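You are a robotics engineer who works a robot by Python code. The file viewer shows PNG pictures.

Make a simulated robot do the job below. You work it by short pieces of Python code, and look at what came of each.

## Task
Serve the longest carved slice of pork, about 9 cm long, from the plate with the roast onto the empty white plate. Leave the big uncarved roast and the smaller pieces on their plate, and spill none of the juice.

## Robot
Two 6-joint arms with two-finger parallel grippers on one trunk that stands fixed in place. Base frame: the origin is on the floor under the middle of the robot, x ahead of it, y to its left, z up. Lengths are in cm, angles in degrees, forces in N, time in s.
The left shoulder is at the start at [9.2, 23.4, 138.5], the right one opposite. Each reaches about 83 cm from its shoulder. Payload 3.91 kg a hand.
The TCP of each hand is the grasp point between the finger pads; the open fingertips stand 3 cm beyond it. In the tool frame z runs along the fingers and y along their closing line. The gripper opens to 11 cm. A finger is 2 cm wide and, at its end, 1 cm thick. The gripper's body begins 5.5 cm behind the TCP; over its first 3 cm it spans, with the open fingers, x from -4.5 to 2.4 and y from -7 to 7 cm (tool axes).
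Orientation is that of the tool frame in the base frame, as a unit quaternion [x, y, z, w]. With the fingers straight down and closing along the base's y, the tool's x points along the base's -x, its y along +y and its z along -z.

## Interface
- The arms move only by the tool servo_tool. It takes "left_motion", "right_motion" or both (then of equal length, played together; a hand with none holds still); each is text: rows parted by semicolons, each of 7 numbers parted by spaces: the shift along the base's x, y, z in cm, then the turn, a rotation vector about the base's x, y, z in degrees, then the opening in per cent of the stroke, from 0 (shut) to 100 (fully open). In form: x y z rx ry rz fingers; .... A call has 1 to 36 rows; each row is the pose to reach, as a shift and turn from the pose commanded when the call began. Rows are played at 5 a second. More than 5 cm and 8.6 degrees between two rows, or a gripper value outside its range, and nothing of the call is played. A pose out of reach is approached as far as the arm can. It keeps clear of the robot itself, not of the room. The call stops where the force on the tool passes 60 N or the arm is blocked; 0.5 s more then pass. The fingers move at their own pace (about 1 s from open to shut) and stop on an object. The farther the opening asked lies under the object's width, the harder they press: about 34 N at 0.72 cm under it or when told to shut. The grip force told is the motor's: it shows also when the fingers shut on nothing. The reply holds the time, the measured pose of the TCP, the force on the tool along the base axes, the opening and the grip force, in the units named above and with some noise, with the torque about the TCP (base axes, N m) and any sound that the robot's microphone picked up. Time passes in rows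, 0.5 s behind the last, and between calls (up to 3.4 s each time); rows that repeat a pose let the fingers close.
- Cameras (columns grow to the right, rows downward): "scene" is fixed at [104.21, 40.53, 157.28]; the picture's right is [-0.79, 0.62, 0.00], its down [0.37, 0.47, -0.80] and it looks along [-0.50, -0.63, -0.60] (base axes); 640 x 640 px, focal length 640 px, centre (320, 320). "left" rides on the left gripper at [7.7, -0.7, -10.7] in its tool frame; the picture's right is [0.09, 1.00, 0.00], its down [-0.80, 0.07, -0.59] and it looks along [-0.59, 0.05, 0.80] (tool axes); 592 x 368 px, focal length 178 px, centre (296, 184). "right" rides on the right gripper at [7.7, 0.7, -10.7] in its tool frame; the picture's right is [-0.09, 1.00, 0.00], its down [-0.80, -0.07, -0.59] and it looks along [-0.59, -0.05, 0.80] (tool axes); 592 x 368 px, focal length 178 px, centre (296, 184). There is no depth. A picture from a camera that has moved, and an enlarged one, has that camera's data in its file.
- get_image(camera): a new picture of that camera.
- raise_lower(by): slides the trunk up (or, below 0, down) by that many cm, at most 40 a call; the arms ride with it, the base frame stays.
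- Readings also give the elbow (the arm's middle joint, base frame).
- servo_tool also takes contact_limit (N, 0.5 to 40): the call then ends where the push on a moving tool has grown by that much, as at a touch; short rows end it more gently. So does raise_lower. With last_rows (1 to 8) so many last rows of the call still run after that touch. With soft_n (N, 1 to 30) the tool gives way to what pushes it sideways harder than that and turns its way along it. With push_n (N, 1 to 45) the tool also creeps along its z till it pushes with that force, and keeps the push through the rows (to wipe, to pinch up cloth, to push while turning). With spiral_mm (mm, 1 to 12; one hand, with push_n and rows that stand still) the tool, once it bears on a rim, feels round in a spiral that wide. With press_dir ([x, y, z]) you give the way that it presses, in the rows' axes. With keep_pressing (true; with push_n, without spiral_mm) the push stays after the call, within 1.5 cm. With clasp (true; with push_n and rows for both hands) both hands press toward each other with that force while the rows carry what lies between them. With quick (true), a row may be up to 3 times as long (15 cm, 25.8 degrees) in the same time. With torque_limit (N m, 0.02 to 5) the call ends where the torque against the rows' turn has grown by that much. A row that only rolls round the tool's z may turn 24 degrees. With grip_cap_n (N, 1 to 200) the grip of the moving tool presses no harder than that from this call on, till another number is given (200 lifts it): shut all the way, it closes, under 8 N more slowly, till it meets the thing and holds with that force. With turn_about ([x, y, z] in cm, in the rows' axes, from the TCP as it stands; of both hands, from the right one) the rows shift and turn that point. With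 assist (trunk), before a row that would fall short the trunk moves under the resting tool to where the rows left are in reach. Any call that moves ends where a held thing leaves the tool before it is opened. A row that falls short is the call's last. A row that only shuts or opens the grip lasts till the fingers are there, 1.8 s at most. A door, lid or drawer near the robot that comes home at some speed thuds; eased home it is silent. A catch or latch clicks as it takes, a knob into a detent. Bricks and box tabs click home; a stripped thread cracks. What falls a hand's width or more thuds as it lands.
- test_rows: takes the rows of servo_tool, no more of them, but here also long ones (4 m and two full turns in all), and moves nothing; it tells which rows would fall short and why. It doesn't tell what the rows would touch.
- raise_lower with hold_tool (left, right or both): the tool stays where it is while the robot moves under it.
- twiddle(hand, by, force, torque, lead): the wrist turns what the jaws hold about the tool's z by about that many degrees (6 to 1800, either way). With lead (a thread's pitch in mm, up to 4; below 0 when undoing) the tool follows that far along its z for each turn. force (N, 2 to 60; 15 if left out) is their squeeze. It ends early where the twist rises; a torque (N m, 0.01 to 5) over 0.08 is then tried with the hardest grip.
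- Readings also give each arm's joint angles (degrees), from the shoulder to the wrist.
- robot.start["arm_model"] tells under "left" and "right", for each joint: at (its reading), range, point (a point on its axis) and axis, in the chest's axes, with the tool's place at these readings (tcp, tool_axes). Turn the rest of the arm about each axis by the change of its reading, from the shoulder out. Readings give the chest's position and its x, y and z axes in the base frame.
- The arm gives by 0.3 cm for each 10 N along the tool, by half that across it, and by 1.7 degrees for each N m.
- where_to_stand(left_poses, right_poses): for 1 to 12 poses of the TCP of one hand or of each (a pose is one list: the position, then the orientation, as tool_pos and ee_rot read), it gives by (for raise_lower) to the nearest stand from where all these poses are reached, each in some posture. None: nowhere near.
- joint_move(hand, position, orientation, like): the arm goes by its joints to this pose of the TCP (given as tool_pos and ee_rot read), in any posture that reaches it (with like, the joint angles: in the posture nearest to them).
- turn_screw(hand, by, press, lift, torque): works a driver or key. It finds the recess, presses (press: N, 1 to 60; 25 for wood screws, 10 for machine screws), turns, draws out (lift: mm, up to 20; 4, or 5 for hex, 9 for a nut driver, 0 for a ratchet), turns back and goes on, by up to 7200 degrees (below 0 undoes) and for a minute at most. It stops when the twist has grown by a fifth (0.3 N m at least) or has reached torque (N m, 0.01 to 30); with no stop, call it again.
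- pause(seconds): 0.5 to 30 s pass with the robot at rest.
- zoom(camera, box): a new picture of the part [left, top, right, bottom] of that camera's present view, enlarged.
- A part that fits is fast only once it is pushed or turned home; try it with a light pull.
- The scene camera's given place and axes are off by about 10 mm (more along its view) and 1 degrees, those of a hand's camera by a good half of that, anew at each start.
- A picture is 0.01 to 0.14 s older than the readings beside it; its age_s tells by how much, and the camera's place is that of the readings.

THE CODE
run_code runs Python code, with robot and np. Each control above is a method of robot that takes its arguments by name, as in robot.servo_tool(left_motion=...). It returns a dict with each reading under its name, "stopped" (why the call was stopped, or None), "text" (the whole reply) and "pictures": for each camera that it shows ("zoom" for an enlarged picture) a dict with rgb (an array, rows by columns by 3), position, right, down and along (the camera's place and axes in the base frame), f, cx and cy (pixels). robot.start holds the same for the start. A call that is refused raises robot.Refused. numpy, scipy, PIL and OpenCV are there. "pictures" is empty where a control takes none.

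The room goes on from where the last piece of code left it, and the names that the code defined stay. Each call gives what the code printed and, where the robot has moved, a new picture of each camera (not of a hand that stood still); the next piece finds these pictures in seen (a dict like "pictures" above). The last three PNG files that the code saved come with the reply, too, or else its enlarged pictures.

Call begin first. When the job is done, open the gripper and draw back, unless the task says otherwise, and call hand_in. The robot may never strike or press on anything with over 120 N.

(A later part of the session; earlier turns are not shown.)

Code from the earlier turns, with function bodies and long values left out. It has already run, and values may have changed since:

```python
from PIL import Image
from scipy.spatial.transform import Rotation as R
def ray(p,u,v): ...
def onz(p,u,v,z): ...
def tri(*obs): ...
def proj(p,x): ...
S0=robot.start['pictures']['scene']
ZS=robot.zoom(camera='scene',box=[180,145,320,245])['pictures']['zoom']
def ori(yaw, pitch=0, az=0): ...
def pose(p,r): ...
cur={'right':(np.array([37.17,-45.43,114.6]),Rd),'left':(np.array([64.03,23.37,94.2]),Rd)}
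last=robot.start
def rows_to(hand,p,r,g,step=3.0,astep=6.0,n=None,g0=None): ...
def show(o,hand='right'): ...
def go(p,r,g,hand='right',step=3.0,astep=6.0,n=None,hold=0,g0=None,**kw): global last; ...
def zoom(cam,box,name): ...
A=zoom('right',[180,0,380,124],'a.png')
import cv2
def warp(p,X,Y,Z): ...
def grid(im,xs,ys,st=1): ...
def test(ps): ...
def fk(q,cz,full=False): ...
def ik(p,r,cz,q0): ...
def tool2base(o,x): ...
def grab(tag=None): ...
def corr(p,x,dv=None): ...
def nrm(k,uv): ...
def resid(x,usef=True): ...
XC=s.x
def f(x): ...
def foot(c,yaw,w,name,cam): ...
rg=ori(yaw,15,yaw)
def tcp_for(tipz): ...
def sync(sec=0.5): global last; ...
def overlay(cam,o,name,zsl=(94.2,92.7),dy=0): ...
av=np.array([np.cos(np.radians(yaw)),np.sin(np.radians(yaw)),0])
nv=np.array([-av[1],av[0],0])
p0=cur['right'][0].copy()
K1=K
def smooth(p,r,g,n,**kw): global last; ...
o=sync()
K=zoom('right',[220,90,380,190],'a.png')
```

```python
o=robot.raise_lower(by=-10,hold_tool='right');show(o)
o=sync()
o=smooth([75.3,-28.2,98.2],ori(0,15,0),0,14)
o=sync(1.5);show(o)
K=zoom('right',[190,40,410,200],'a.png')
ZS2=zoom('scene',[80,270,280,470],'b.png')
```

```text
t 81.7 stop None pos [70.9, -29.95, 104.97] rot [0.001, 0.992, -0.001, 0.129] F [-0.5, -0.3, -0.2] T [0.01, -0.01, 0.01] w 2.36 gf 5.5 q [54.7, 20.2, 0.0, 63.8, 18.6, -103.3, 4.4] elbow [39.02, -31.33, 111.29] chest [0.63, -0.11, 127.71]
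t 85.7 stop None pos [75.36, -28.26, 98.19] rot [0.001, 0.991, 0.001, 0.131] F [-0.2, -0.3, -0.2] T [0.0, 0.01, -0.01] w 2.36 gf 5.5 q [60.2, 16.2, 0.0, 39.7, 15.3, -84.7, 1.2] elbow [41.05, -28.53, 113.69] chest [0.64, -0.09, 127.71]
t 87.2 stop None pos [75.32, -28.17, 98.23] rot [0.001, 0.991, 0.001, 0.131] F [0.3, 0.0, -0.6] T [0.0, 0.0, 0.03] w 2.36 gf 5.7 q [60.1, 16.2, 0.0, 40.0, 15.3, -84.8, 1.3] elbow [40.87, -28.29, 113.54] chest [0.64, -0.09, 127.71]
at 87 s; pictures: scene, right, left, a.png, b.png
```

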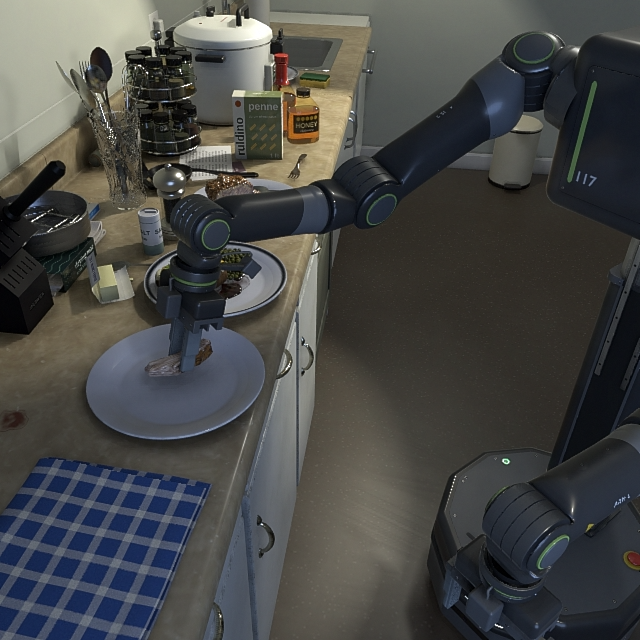

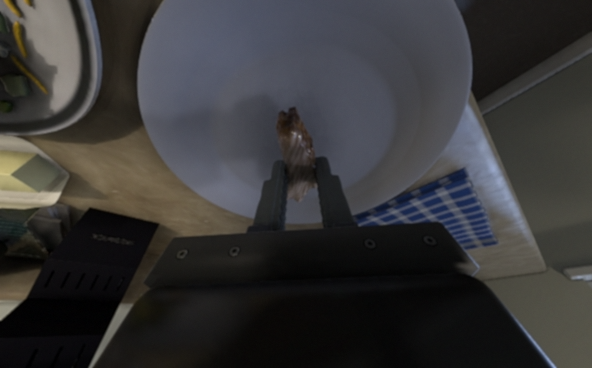

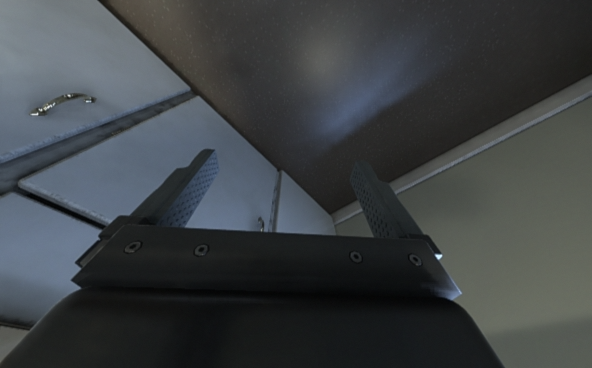

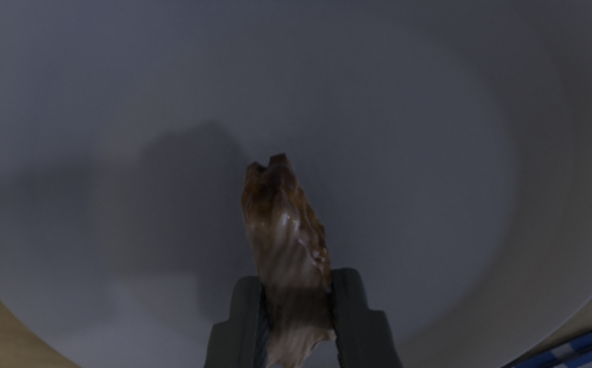

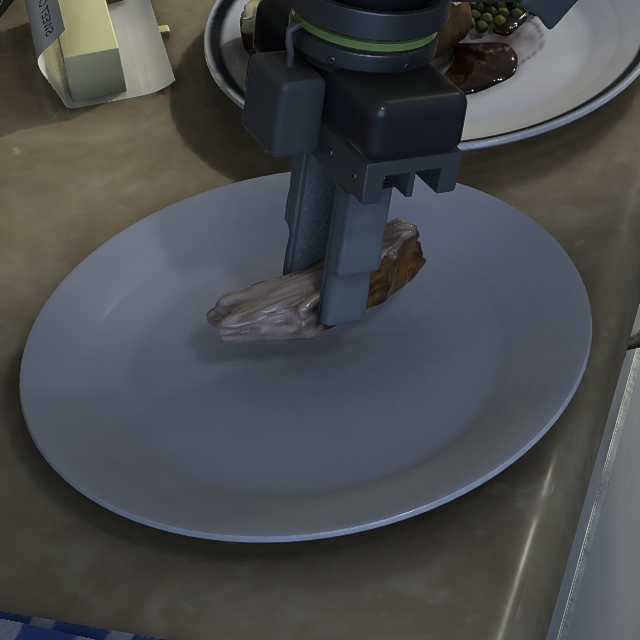

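```python
p=cur['right'][0].copy();p[2]=95.1
o=go(p,cur['right'][1],0,step=0.15,hold=2,contact_limit=2.0)
o=sync(1.5);show(o)
K=zoom('right',[220,90,380,190],'a.png')
ZS2=zoom('scene',[120,320,240,440],'b.png')
```

```text
time: 91.4
left_tool_pos: [63.93, 23.37, 84.0]
left_ee_rot: [0.0, 1.0, 0.001, -0.001]
left_wrist_force: [-0.5, 0.3, -0.1]
left_torque: [-0.02, -0.03, 0.0]
left_grip_width: 11.01
left_grasp_force: 0.2
left_joint angles: [43.6, 8.0, 0.0, 49.6, 9.6, -92.1, 4.8]
left_elbow: [34.4, 25.45, 103.96]
right_tool_pos: [75.36, -28.23, 95.71]
right_ee_rot: [0.0, 0.991, 0.001, 0.132]
right_wrist_force: [-0.1, 0.0, 1.3]
right_torque: [-0.01, -0.09, 0.01]
right_grip_width: 2.36
right_grasp_force: 5.9
right_joint angles: [59.7, 15.6, 0.0, 36.3, 15.0, -80.7, 0.6]
right_elbow: [40.67, -27.99, 113.3]
right joints allow a turn about the tool's z of: [170.0, -170.0]
trunk travel left (down, up): [-77.3, 16.7]
chest position: [0.61, -0.08, 127.71]
chest axes: [[1.0, 0.0, -0.0054], [0.0, 1.0, 0.0001], [0.0054, -0.0001, 1.0]]
stopped in row 18 (right hand): the force on the tool changed by as much as was asked; the commanded pose now lies on the row's line, as far along as the tool got
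t 91.4 stop stopped in row 18 (right hand): the force on the tool changed by as much as was asked; the commanded pose now lies on the row's line, as far along as the tool got pos [75.36, -28.23, 95.71] rot [0.0, 0.991, 0.001, 0.132] F [-0.1, 0.0, 1.3] T [-0.01, -0.09, 0.01] w 2.36 gf 5.9 q [59.7, 15.6, 0.0, 36.3, 15.0, -80.7, 0.6] elbow [40.67, -27.99, 113.3] chest [0.61, -0.08, 127.71]
t 92.9 stop None pos [75.33, -28.24, 95.7] rot [0.001, 0.991, 0.001, 0.132] F [1.2, -1.0, 1.2] T [0.03, -0.01, 0.0] w 2.36 gf 6.2 q [59.5, 15.6, 0.0, 36.6, 15.0, -80.8, 0.7] elbow [40.67, -27.99, 113.3] chest [0.62, -0.08, 127.71]
at 93 s; pictures: scene, right, a.png, b.png
```

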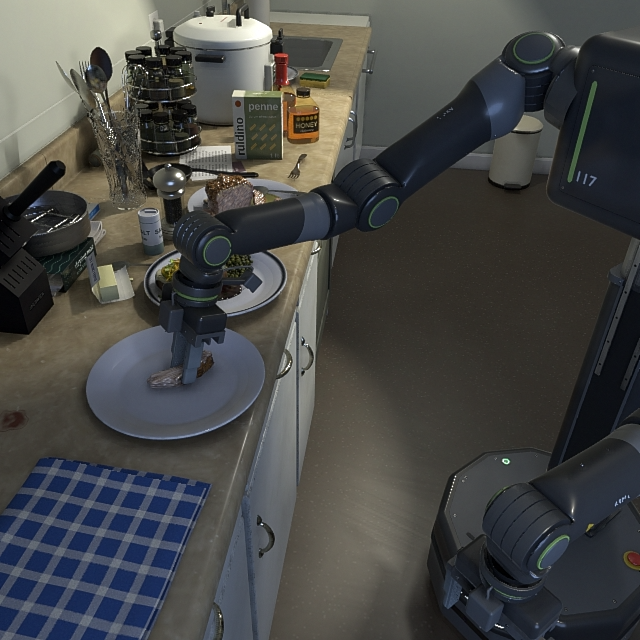

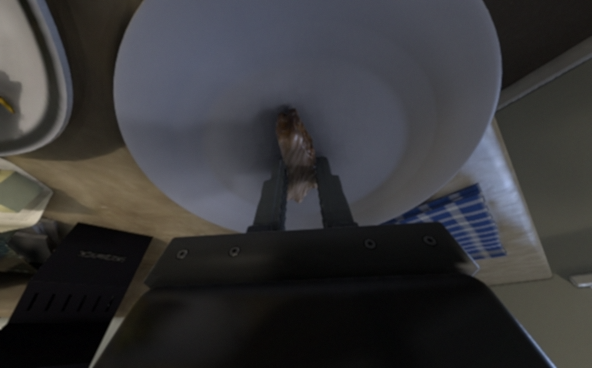

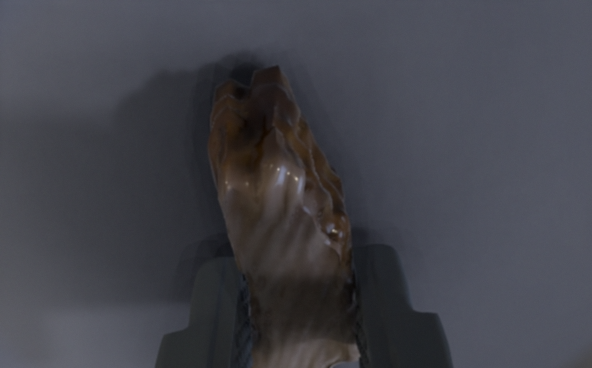

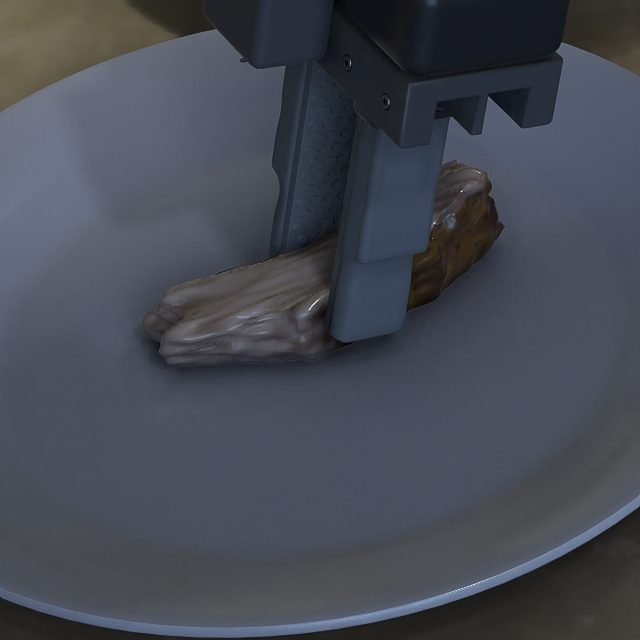

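```python
o=go(cur['right'][0],cur['right'][1],45,n=6,g0=21,hold=3)
p=cur['right'][0]+np.array([-2.2,0,8.5])
o=smooth(p,ori(0,15,0),45,12)
o=sync(1.0)
K=zoom('right',[190,30,410,190],'a.png')
ZS2=zoom('scene',[80,270,280,470],'b.png')
```

```text
t 95.0 stop None pos [75.38, -28.26, 95.74] rot [0.001, 0.991, 0.0, 0.131] F [0.4, -0.1, 0.6] T [-0.01, 0.0, 0.01] w 4.92 gf 0.2 q [59.8, 15.5, 0.0, 36.2, 14.8, -80.7, 0.6] elbow [40.55, -27.88, 113.43] chest [0.63, -0.09, 127.71]
t 98.6 stop None pos [73.23, -28.16, 104.3] rot [0.001, 0.991, 0.0, 0.131] F [0.0, -0.4, -0.3] T [-0.04, 0.02, 0.04] w 4.92 gf 0.0 q [58.4, 17.9, 0.0, 55.4, 16.5, -98.3, 3.9] elbow [40.29, -29.47, 113.16] chest [0.63, -0.1, 127.71]
at 100 s; pictures: scene, right, a.png, b.png
```

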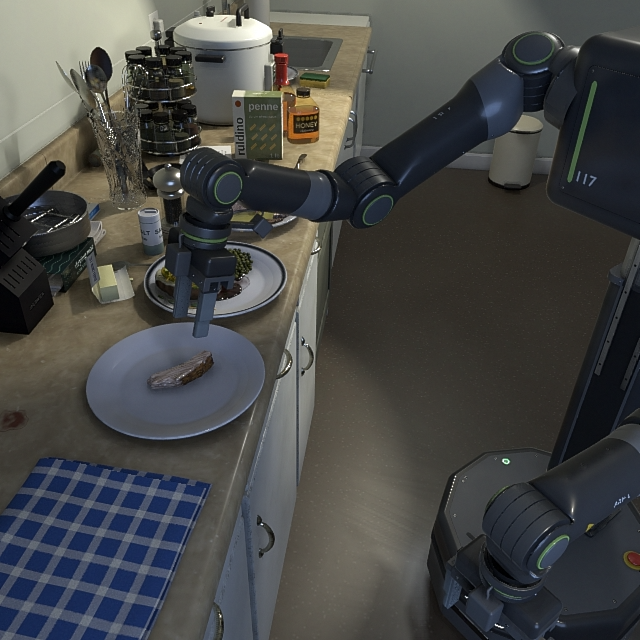

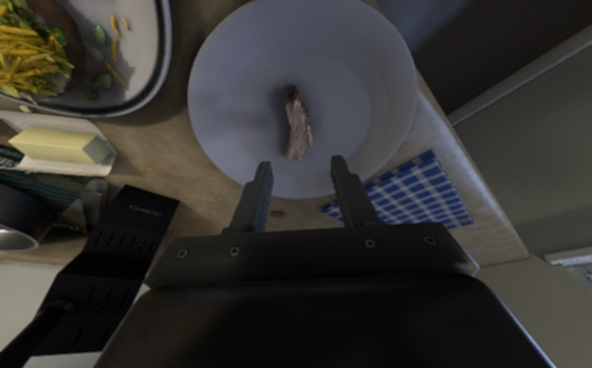

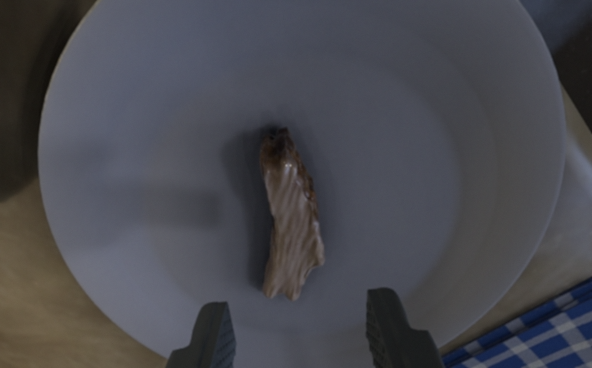

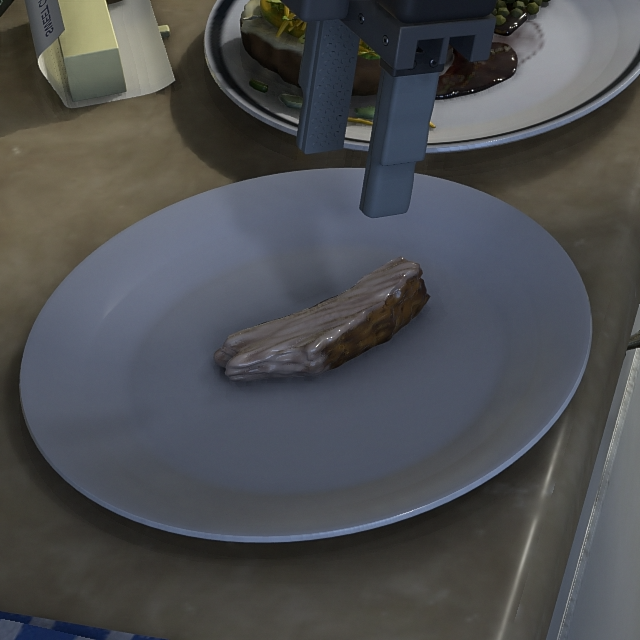

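```python
cK=corr(K,XC);print('length',np.linalg.norm(onz(cK,278,129,92.4)-onz(cK,281,298,92.9)))
o=robot.raise_lower(by=10);show(o)
o=sync()
o=smooth([42,-43,115],ori(0,3,0),100,26)
o=sync(2.0)
Z1=robot.zoom(camera='scene',box=[180,145,320,245])['pictures']['zoom']
Image.fromarray(np.hstack([ZS['rgb'],Z1['rgb']])).save('a.png')
S1=robot.get_image(camera='scene')['pictures']['scene']
d=np.abs(cv2.GaussianBlur(S1['rgb'],(0,0),1).astype(int)-cv2.GaussianBlur(S0['rgb'],(0,0),1).astype(int)).sum(-1)
Image.fromarray(np.clip(d*2,0,255).astype('u1')).save('b.png')
Z2=zoom('scene',[70,170,340,440],'c.png')
```

```text
length 9.979197828693513
t 101.3 stop None pos [73.22, -28.22, 114.15] rot [0.001, 0.991, 0.0, 0.131] F [-0.1, 0.6, -0.1] T [-0.01, 0.01, 0.02] w 4.92 gf 0.1 q [58.3, 17.9, 0.0, 55.6, 16.5, -98.4, 3.9] elbow [40.26, -29.44, 123.07] chest [0.72, -0.04, 137.79]
right hand would fall short: row 11, 12, 13, 14, 15, 16, 17, 18, 19, 20, 21, 22, 23, 24, 25, 26 (row 11: joint 5 at its end (1 is at the shoulder); short by 1.1 cm and 1.0 degrees; another posture of the arm reaches the last pose; with assist the robot looks for a place from which the rows are in reach)
at 104 s; pictures: scene, right, left, a.png, b.png, c.png
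```

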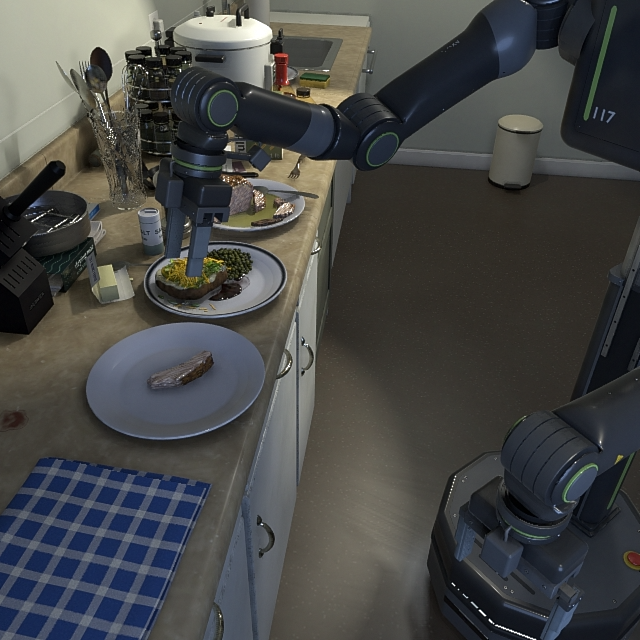

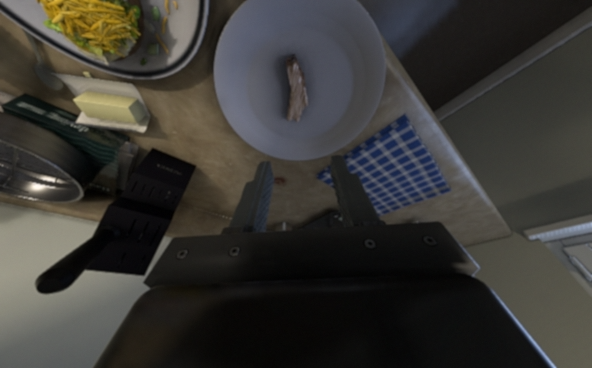

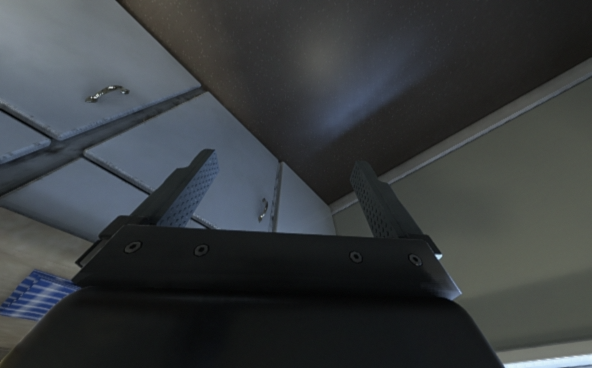

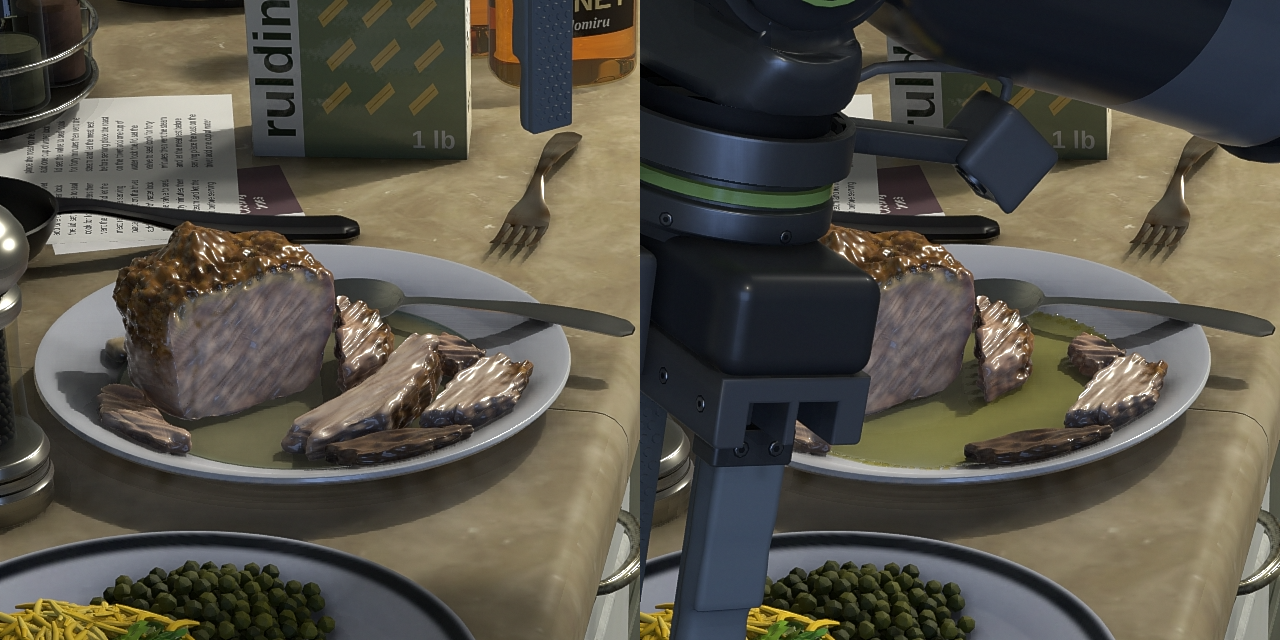

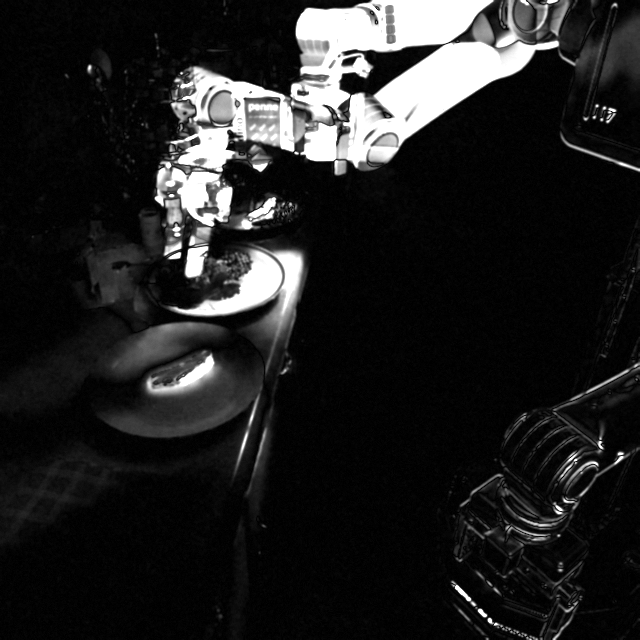

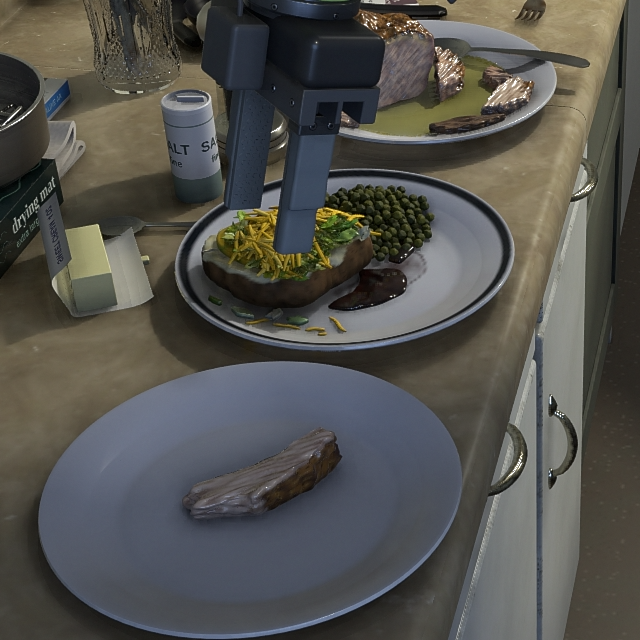

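```python
o=smooth([42,-54,109],ori(14,15,14),100,26)
o=smooth([42,-63,110],ori(14,0),100,10)
o=sync()
Kf=robot.zoom(camera='right',box=[180,0,380,124])['pictures']['zoom']
Image.fromarray(np.hstack([A['rgb'],Kf['rgb']])).save('b.png')
o=smooth([37.2,-45.4,114.6],ori(0,0),100,16)
o=sync(2.0)
Z1=robot.zoom(camera='scene',box=[180,145,320,245])['pictures']['zoom']
Image.fromarray(np.hstack([ZS['rgb'],Z1['rgb']])).save('a.png')
Z2=zoom('scene',[70,170,340,440],'c.png')
```

```text
t 109.6 stop None pos [42.1, -53.94, 109.06] rot [-0.121, 0.984, 0.017, 0.13] F [-0.5, 0.1, 0.3] T [0.01, 0.0, -0.01] w 11.0 gf 0.1 q [-6.8, 77.8, 0.0, 101.2, 78.2, -70.8, -5.2] elbow [7.65, -57.76, 130.18] chest [0.64, -0.15, 137.71]
t 111.9 stop None pos [41.97, -62.98, 109.96] rot [-0.122, 0.993, 0.0, 0.0] F [0.1, 0.3, 1.0] T [0.0, 0.0, 0.01] w 11.0 gf 0.0 q [8.8, 71.9, 0.0, 79.0, 70.7, -94.8, -22.5] elbow [13.14, -56.38, 127.49] chest [0.67, -0.18, 137.71]
t 115.9 stop None pos [37.36, -45.24, 114.59] rot [-0.001, 1.0, 0.001, -0.002] F [0.1, 1.1, 0.0] T [-0.04, -0.01, 0.01] w 11.0 gf 0.0 q [2.8, 76.5, 0.0, 119.2, 79.5, -99.0, 29.3] elbow [10.94, -57.35, 129.62] chest [0.67, -0.12, 137.71]
at 118 s; pictures: scene, right, b.png, a.png, c.png
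```

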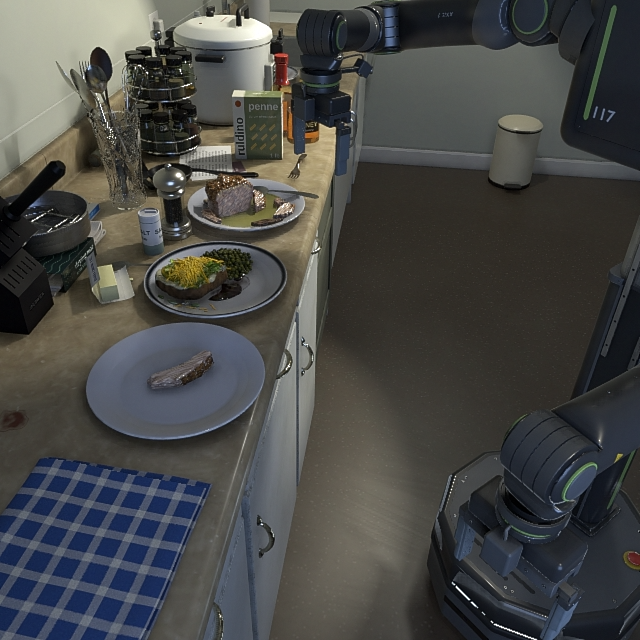

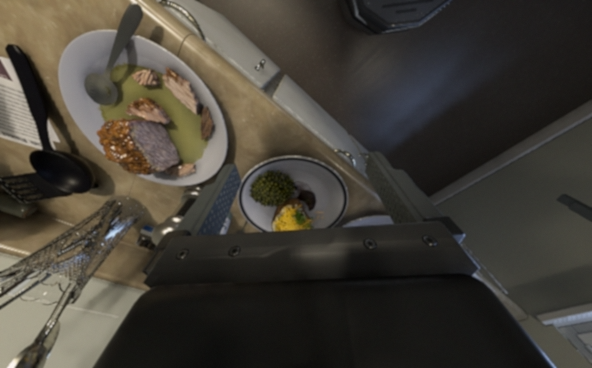

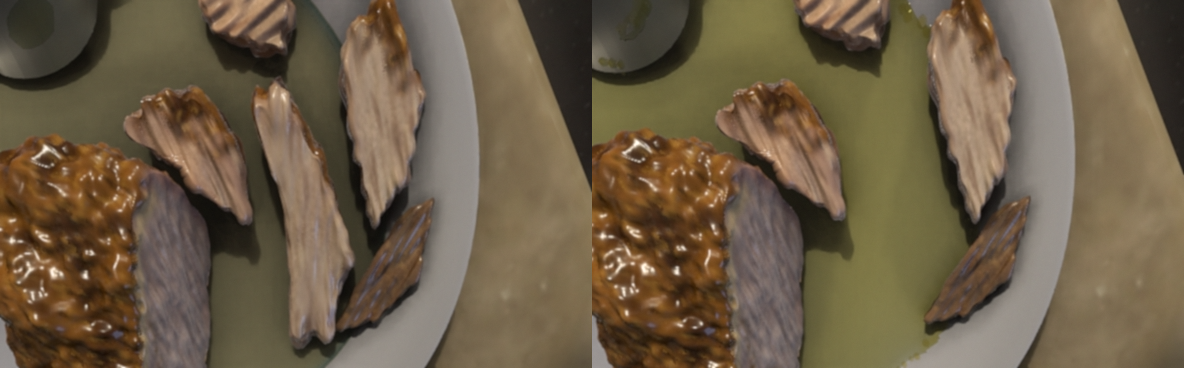

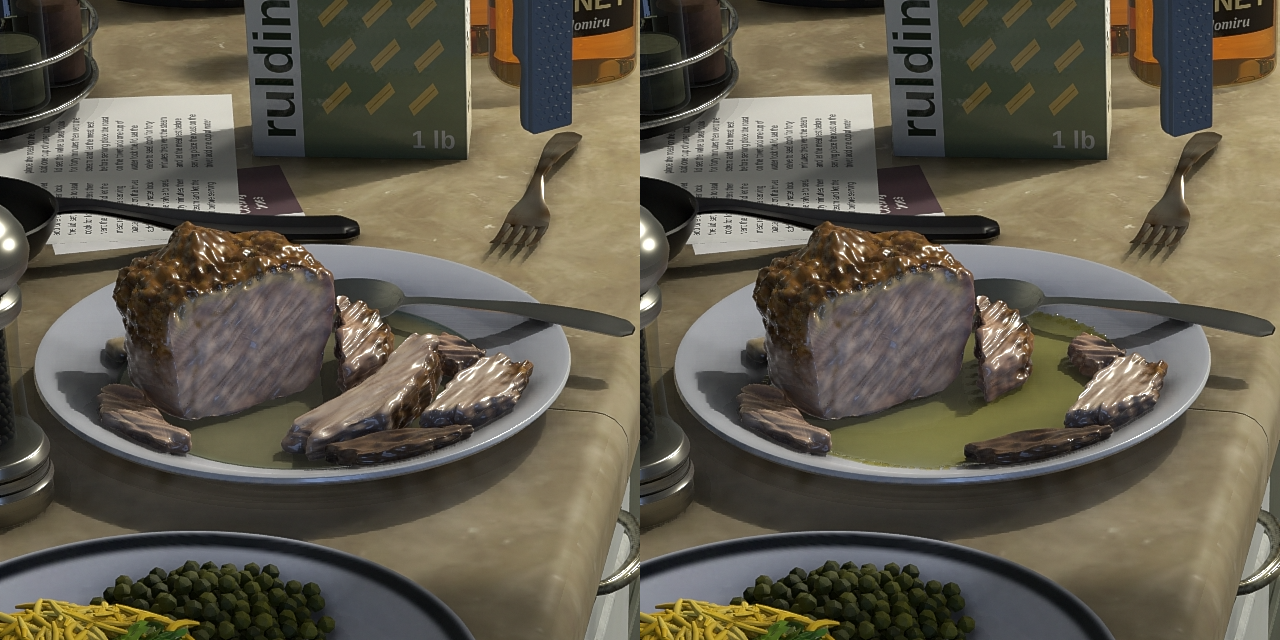

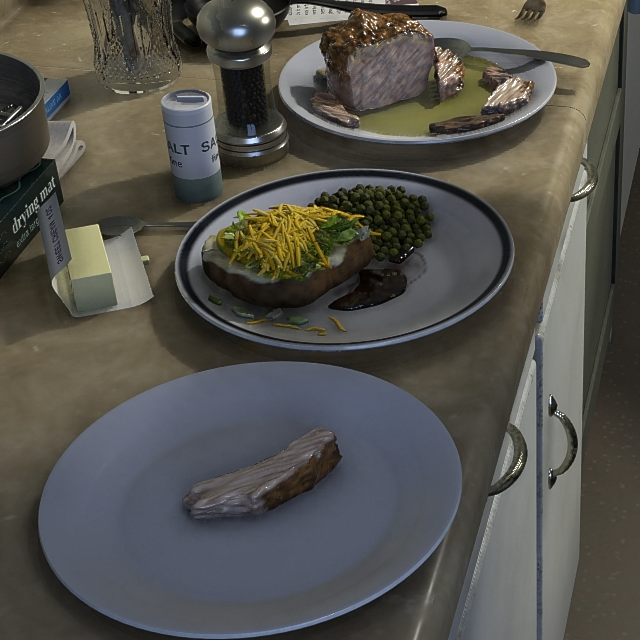

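Request:
hand_in()

```text
Handed in.
```

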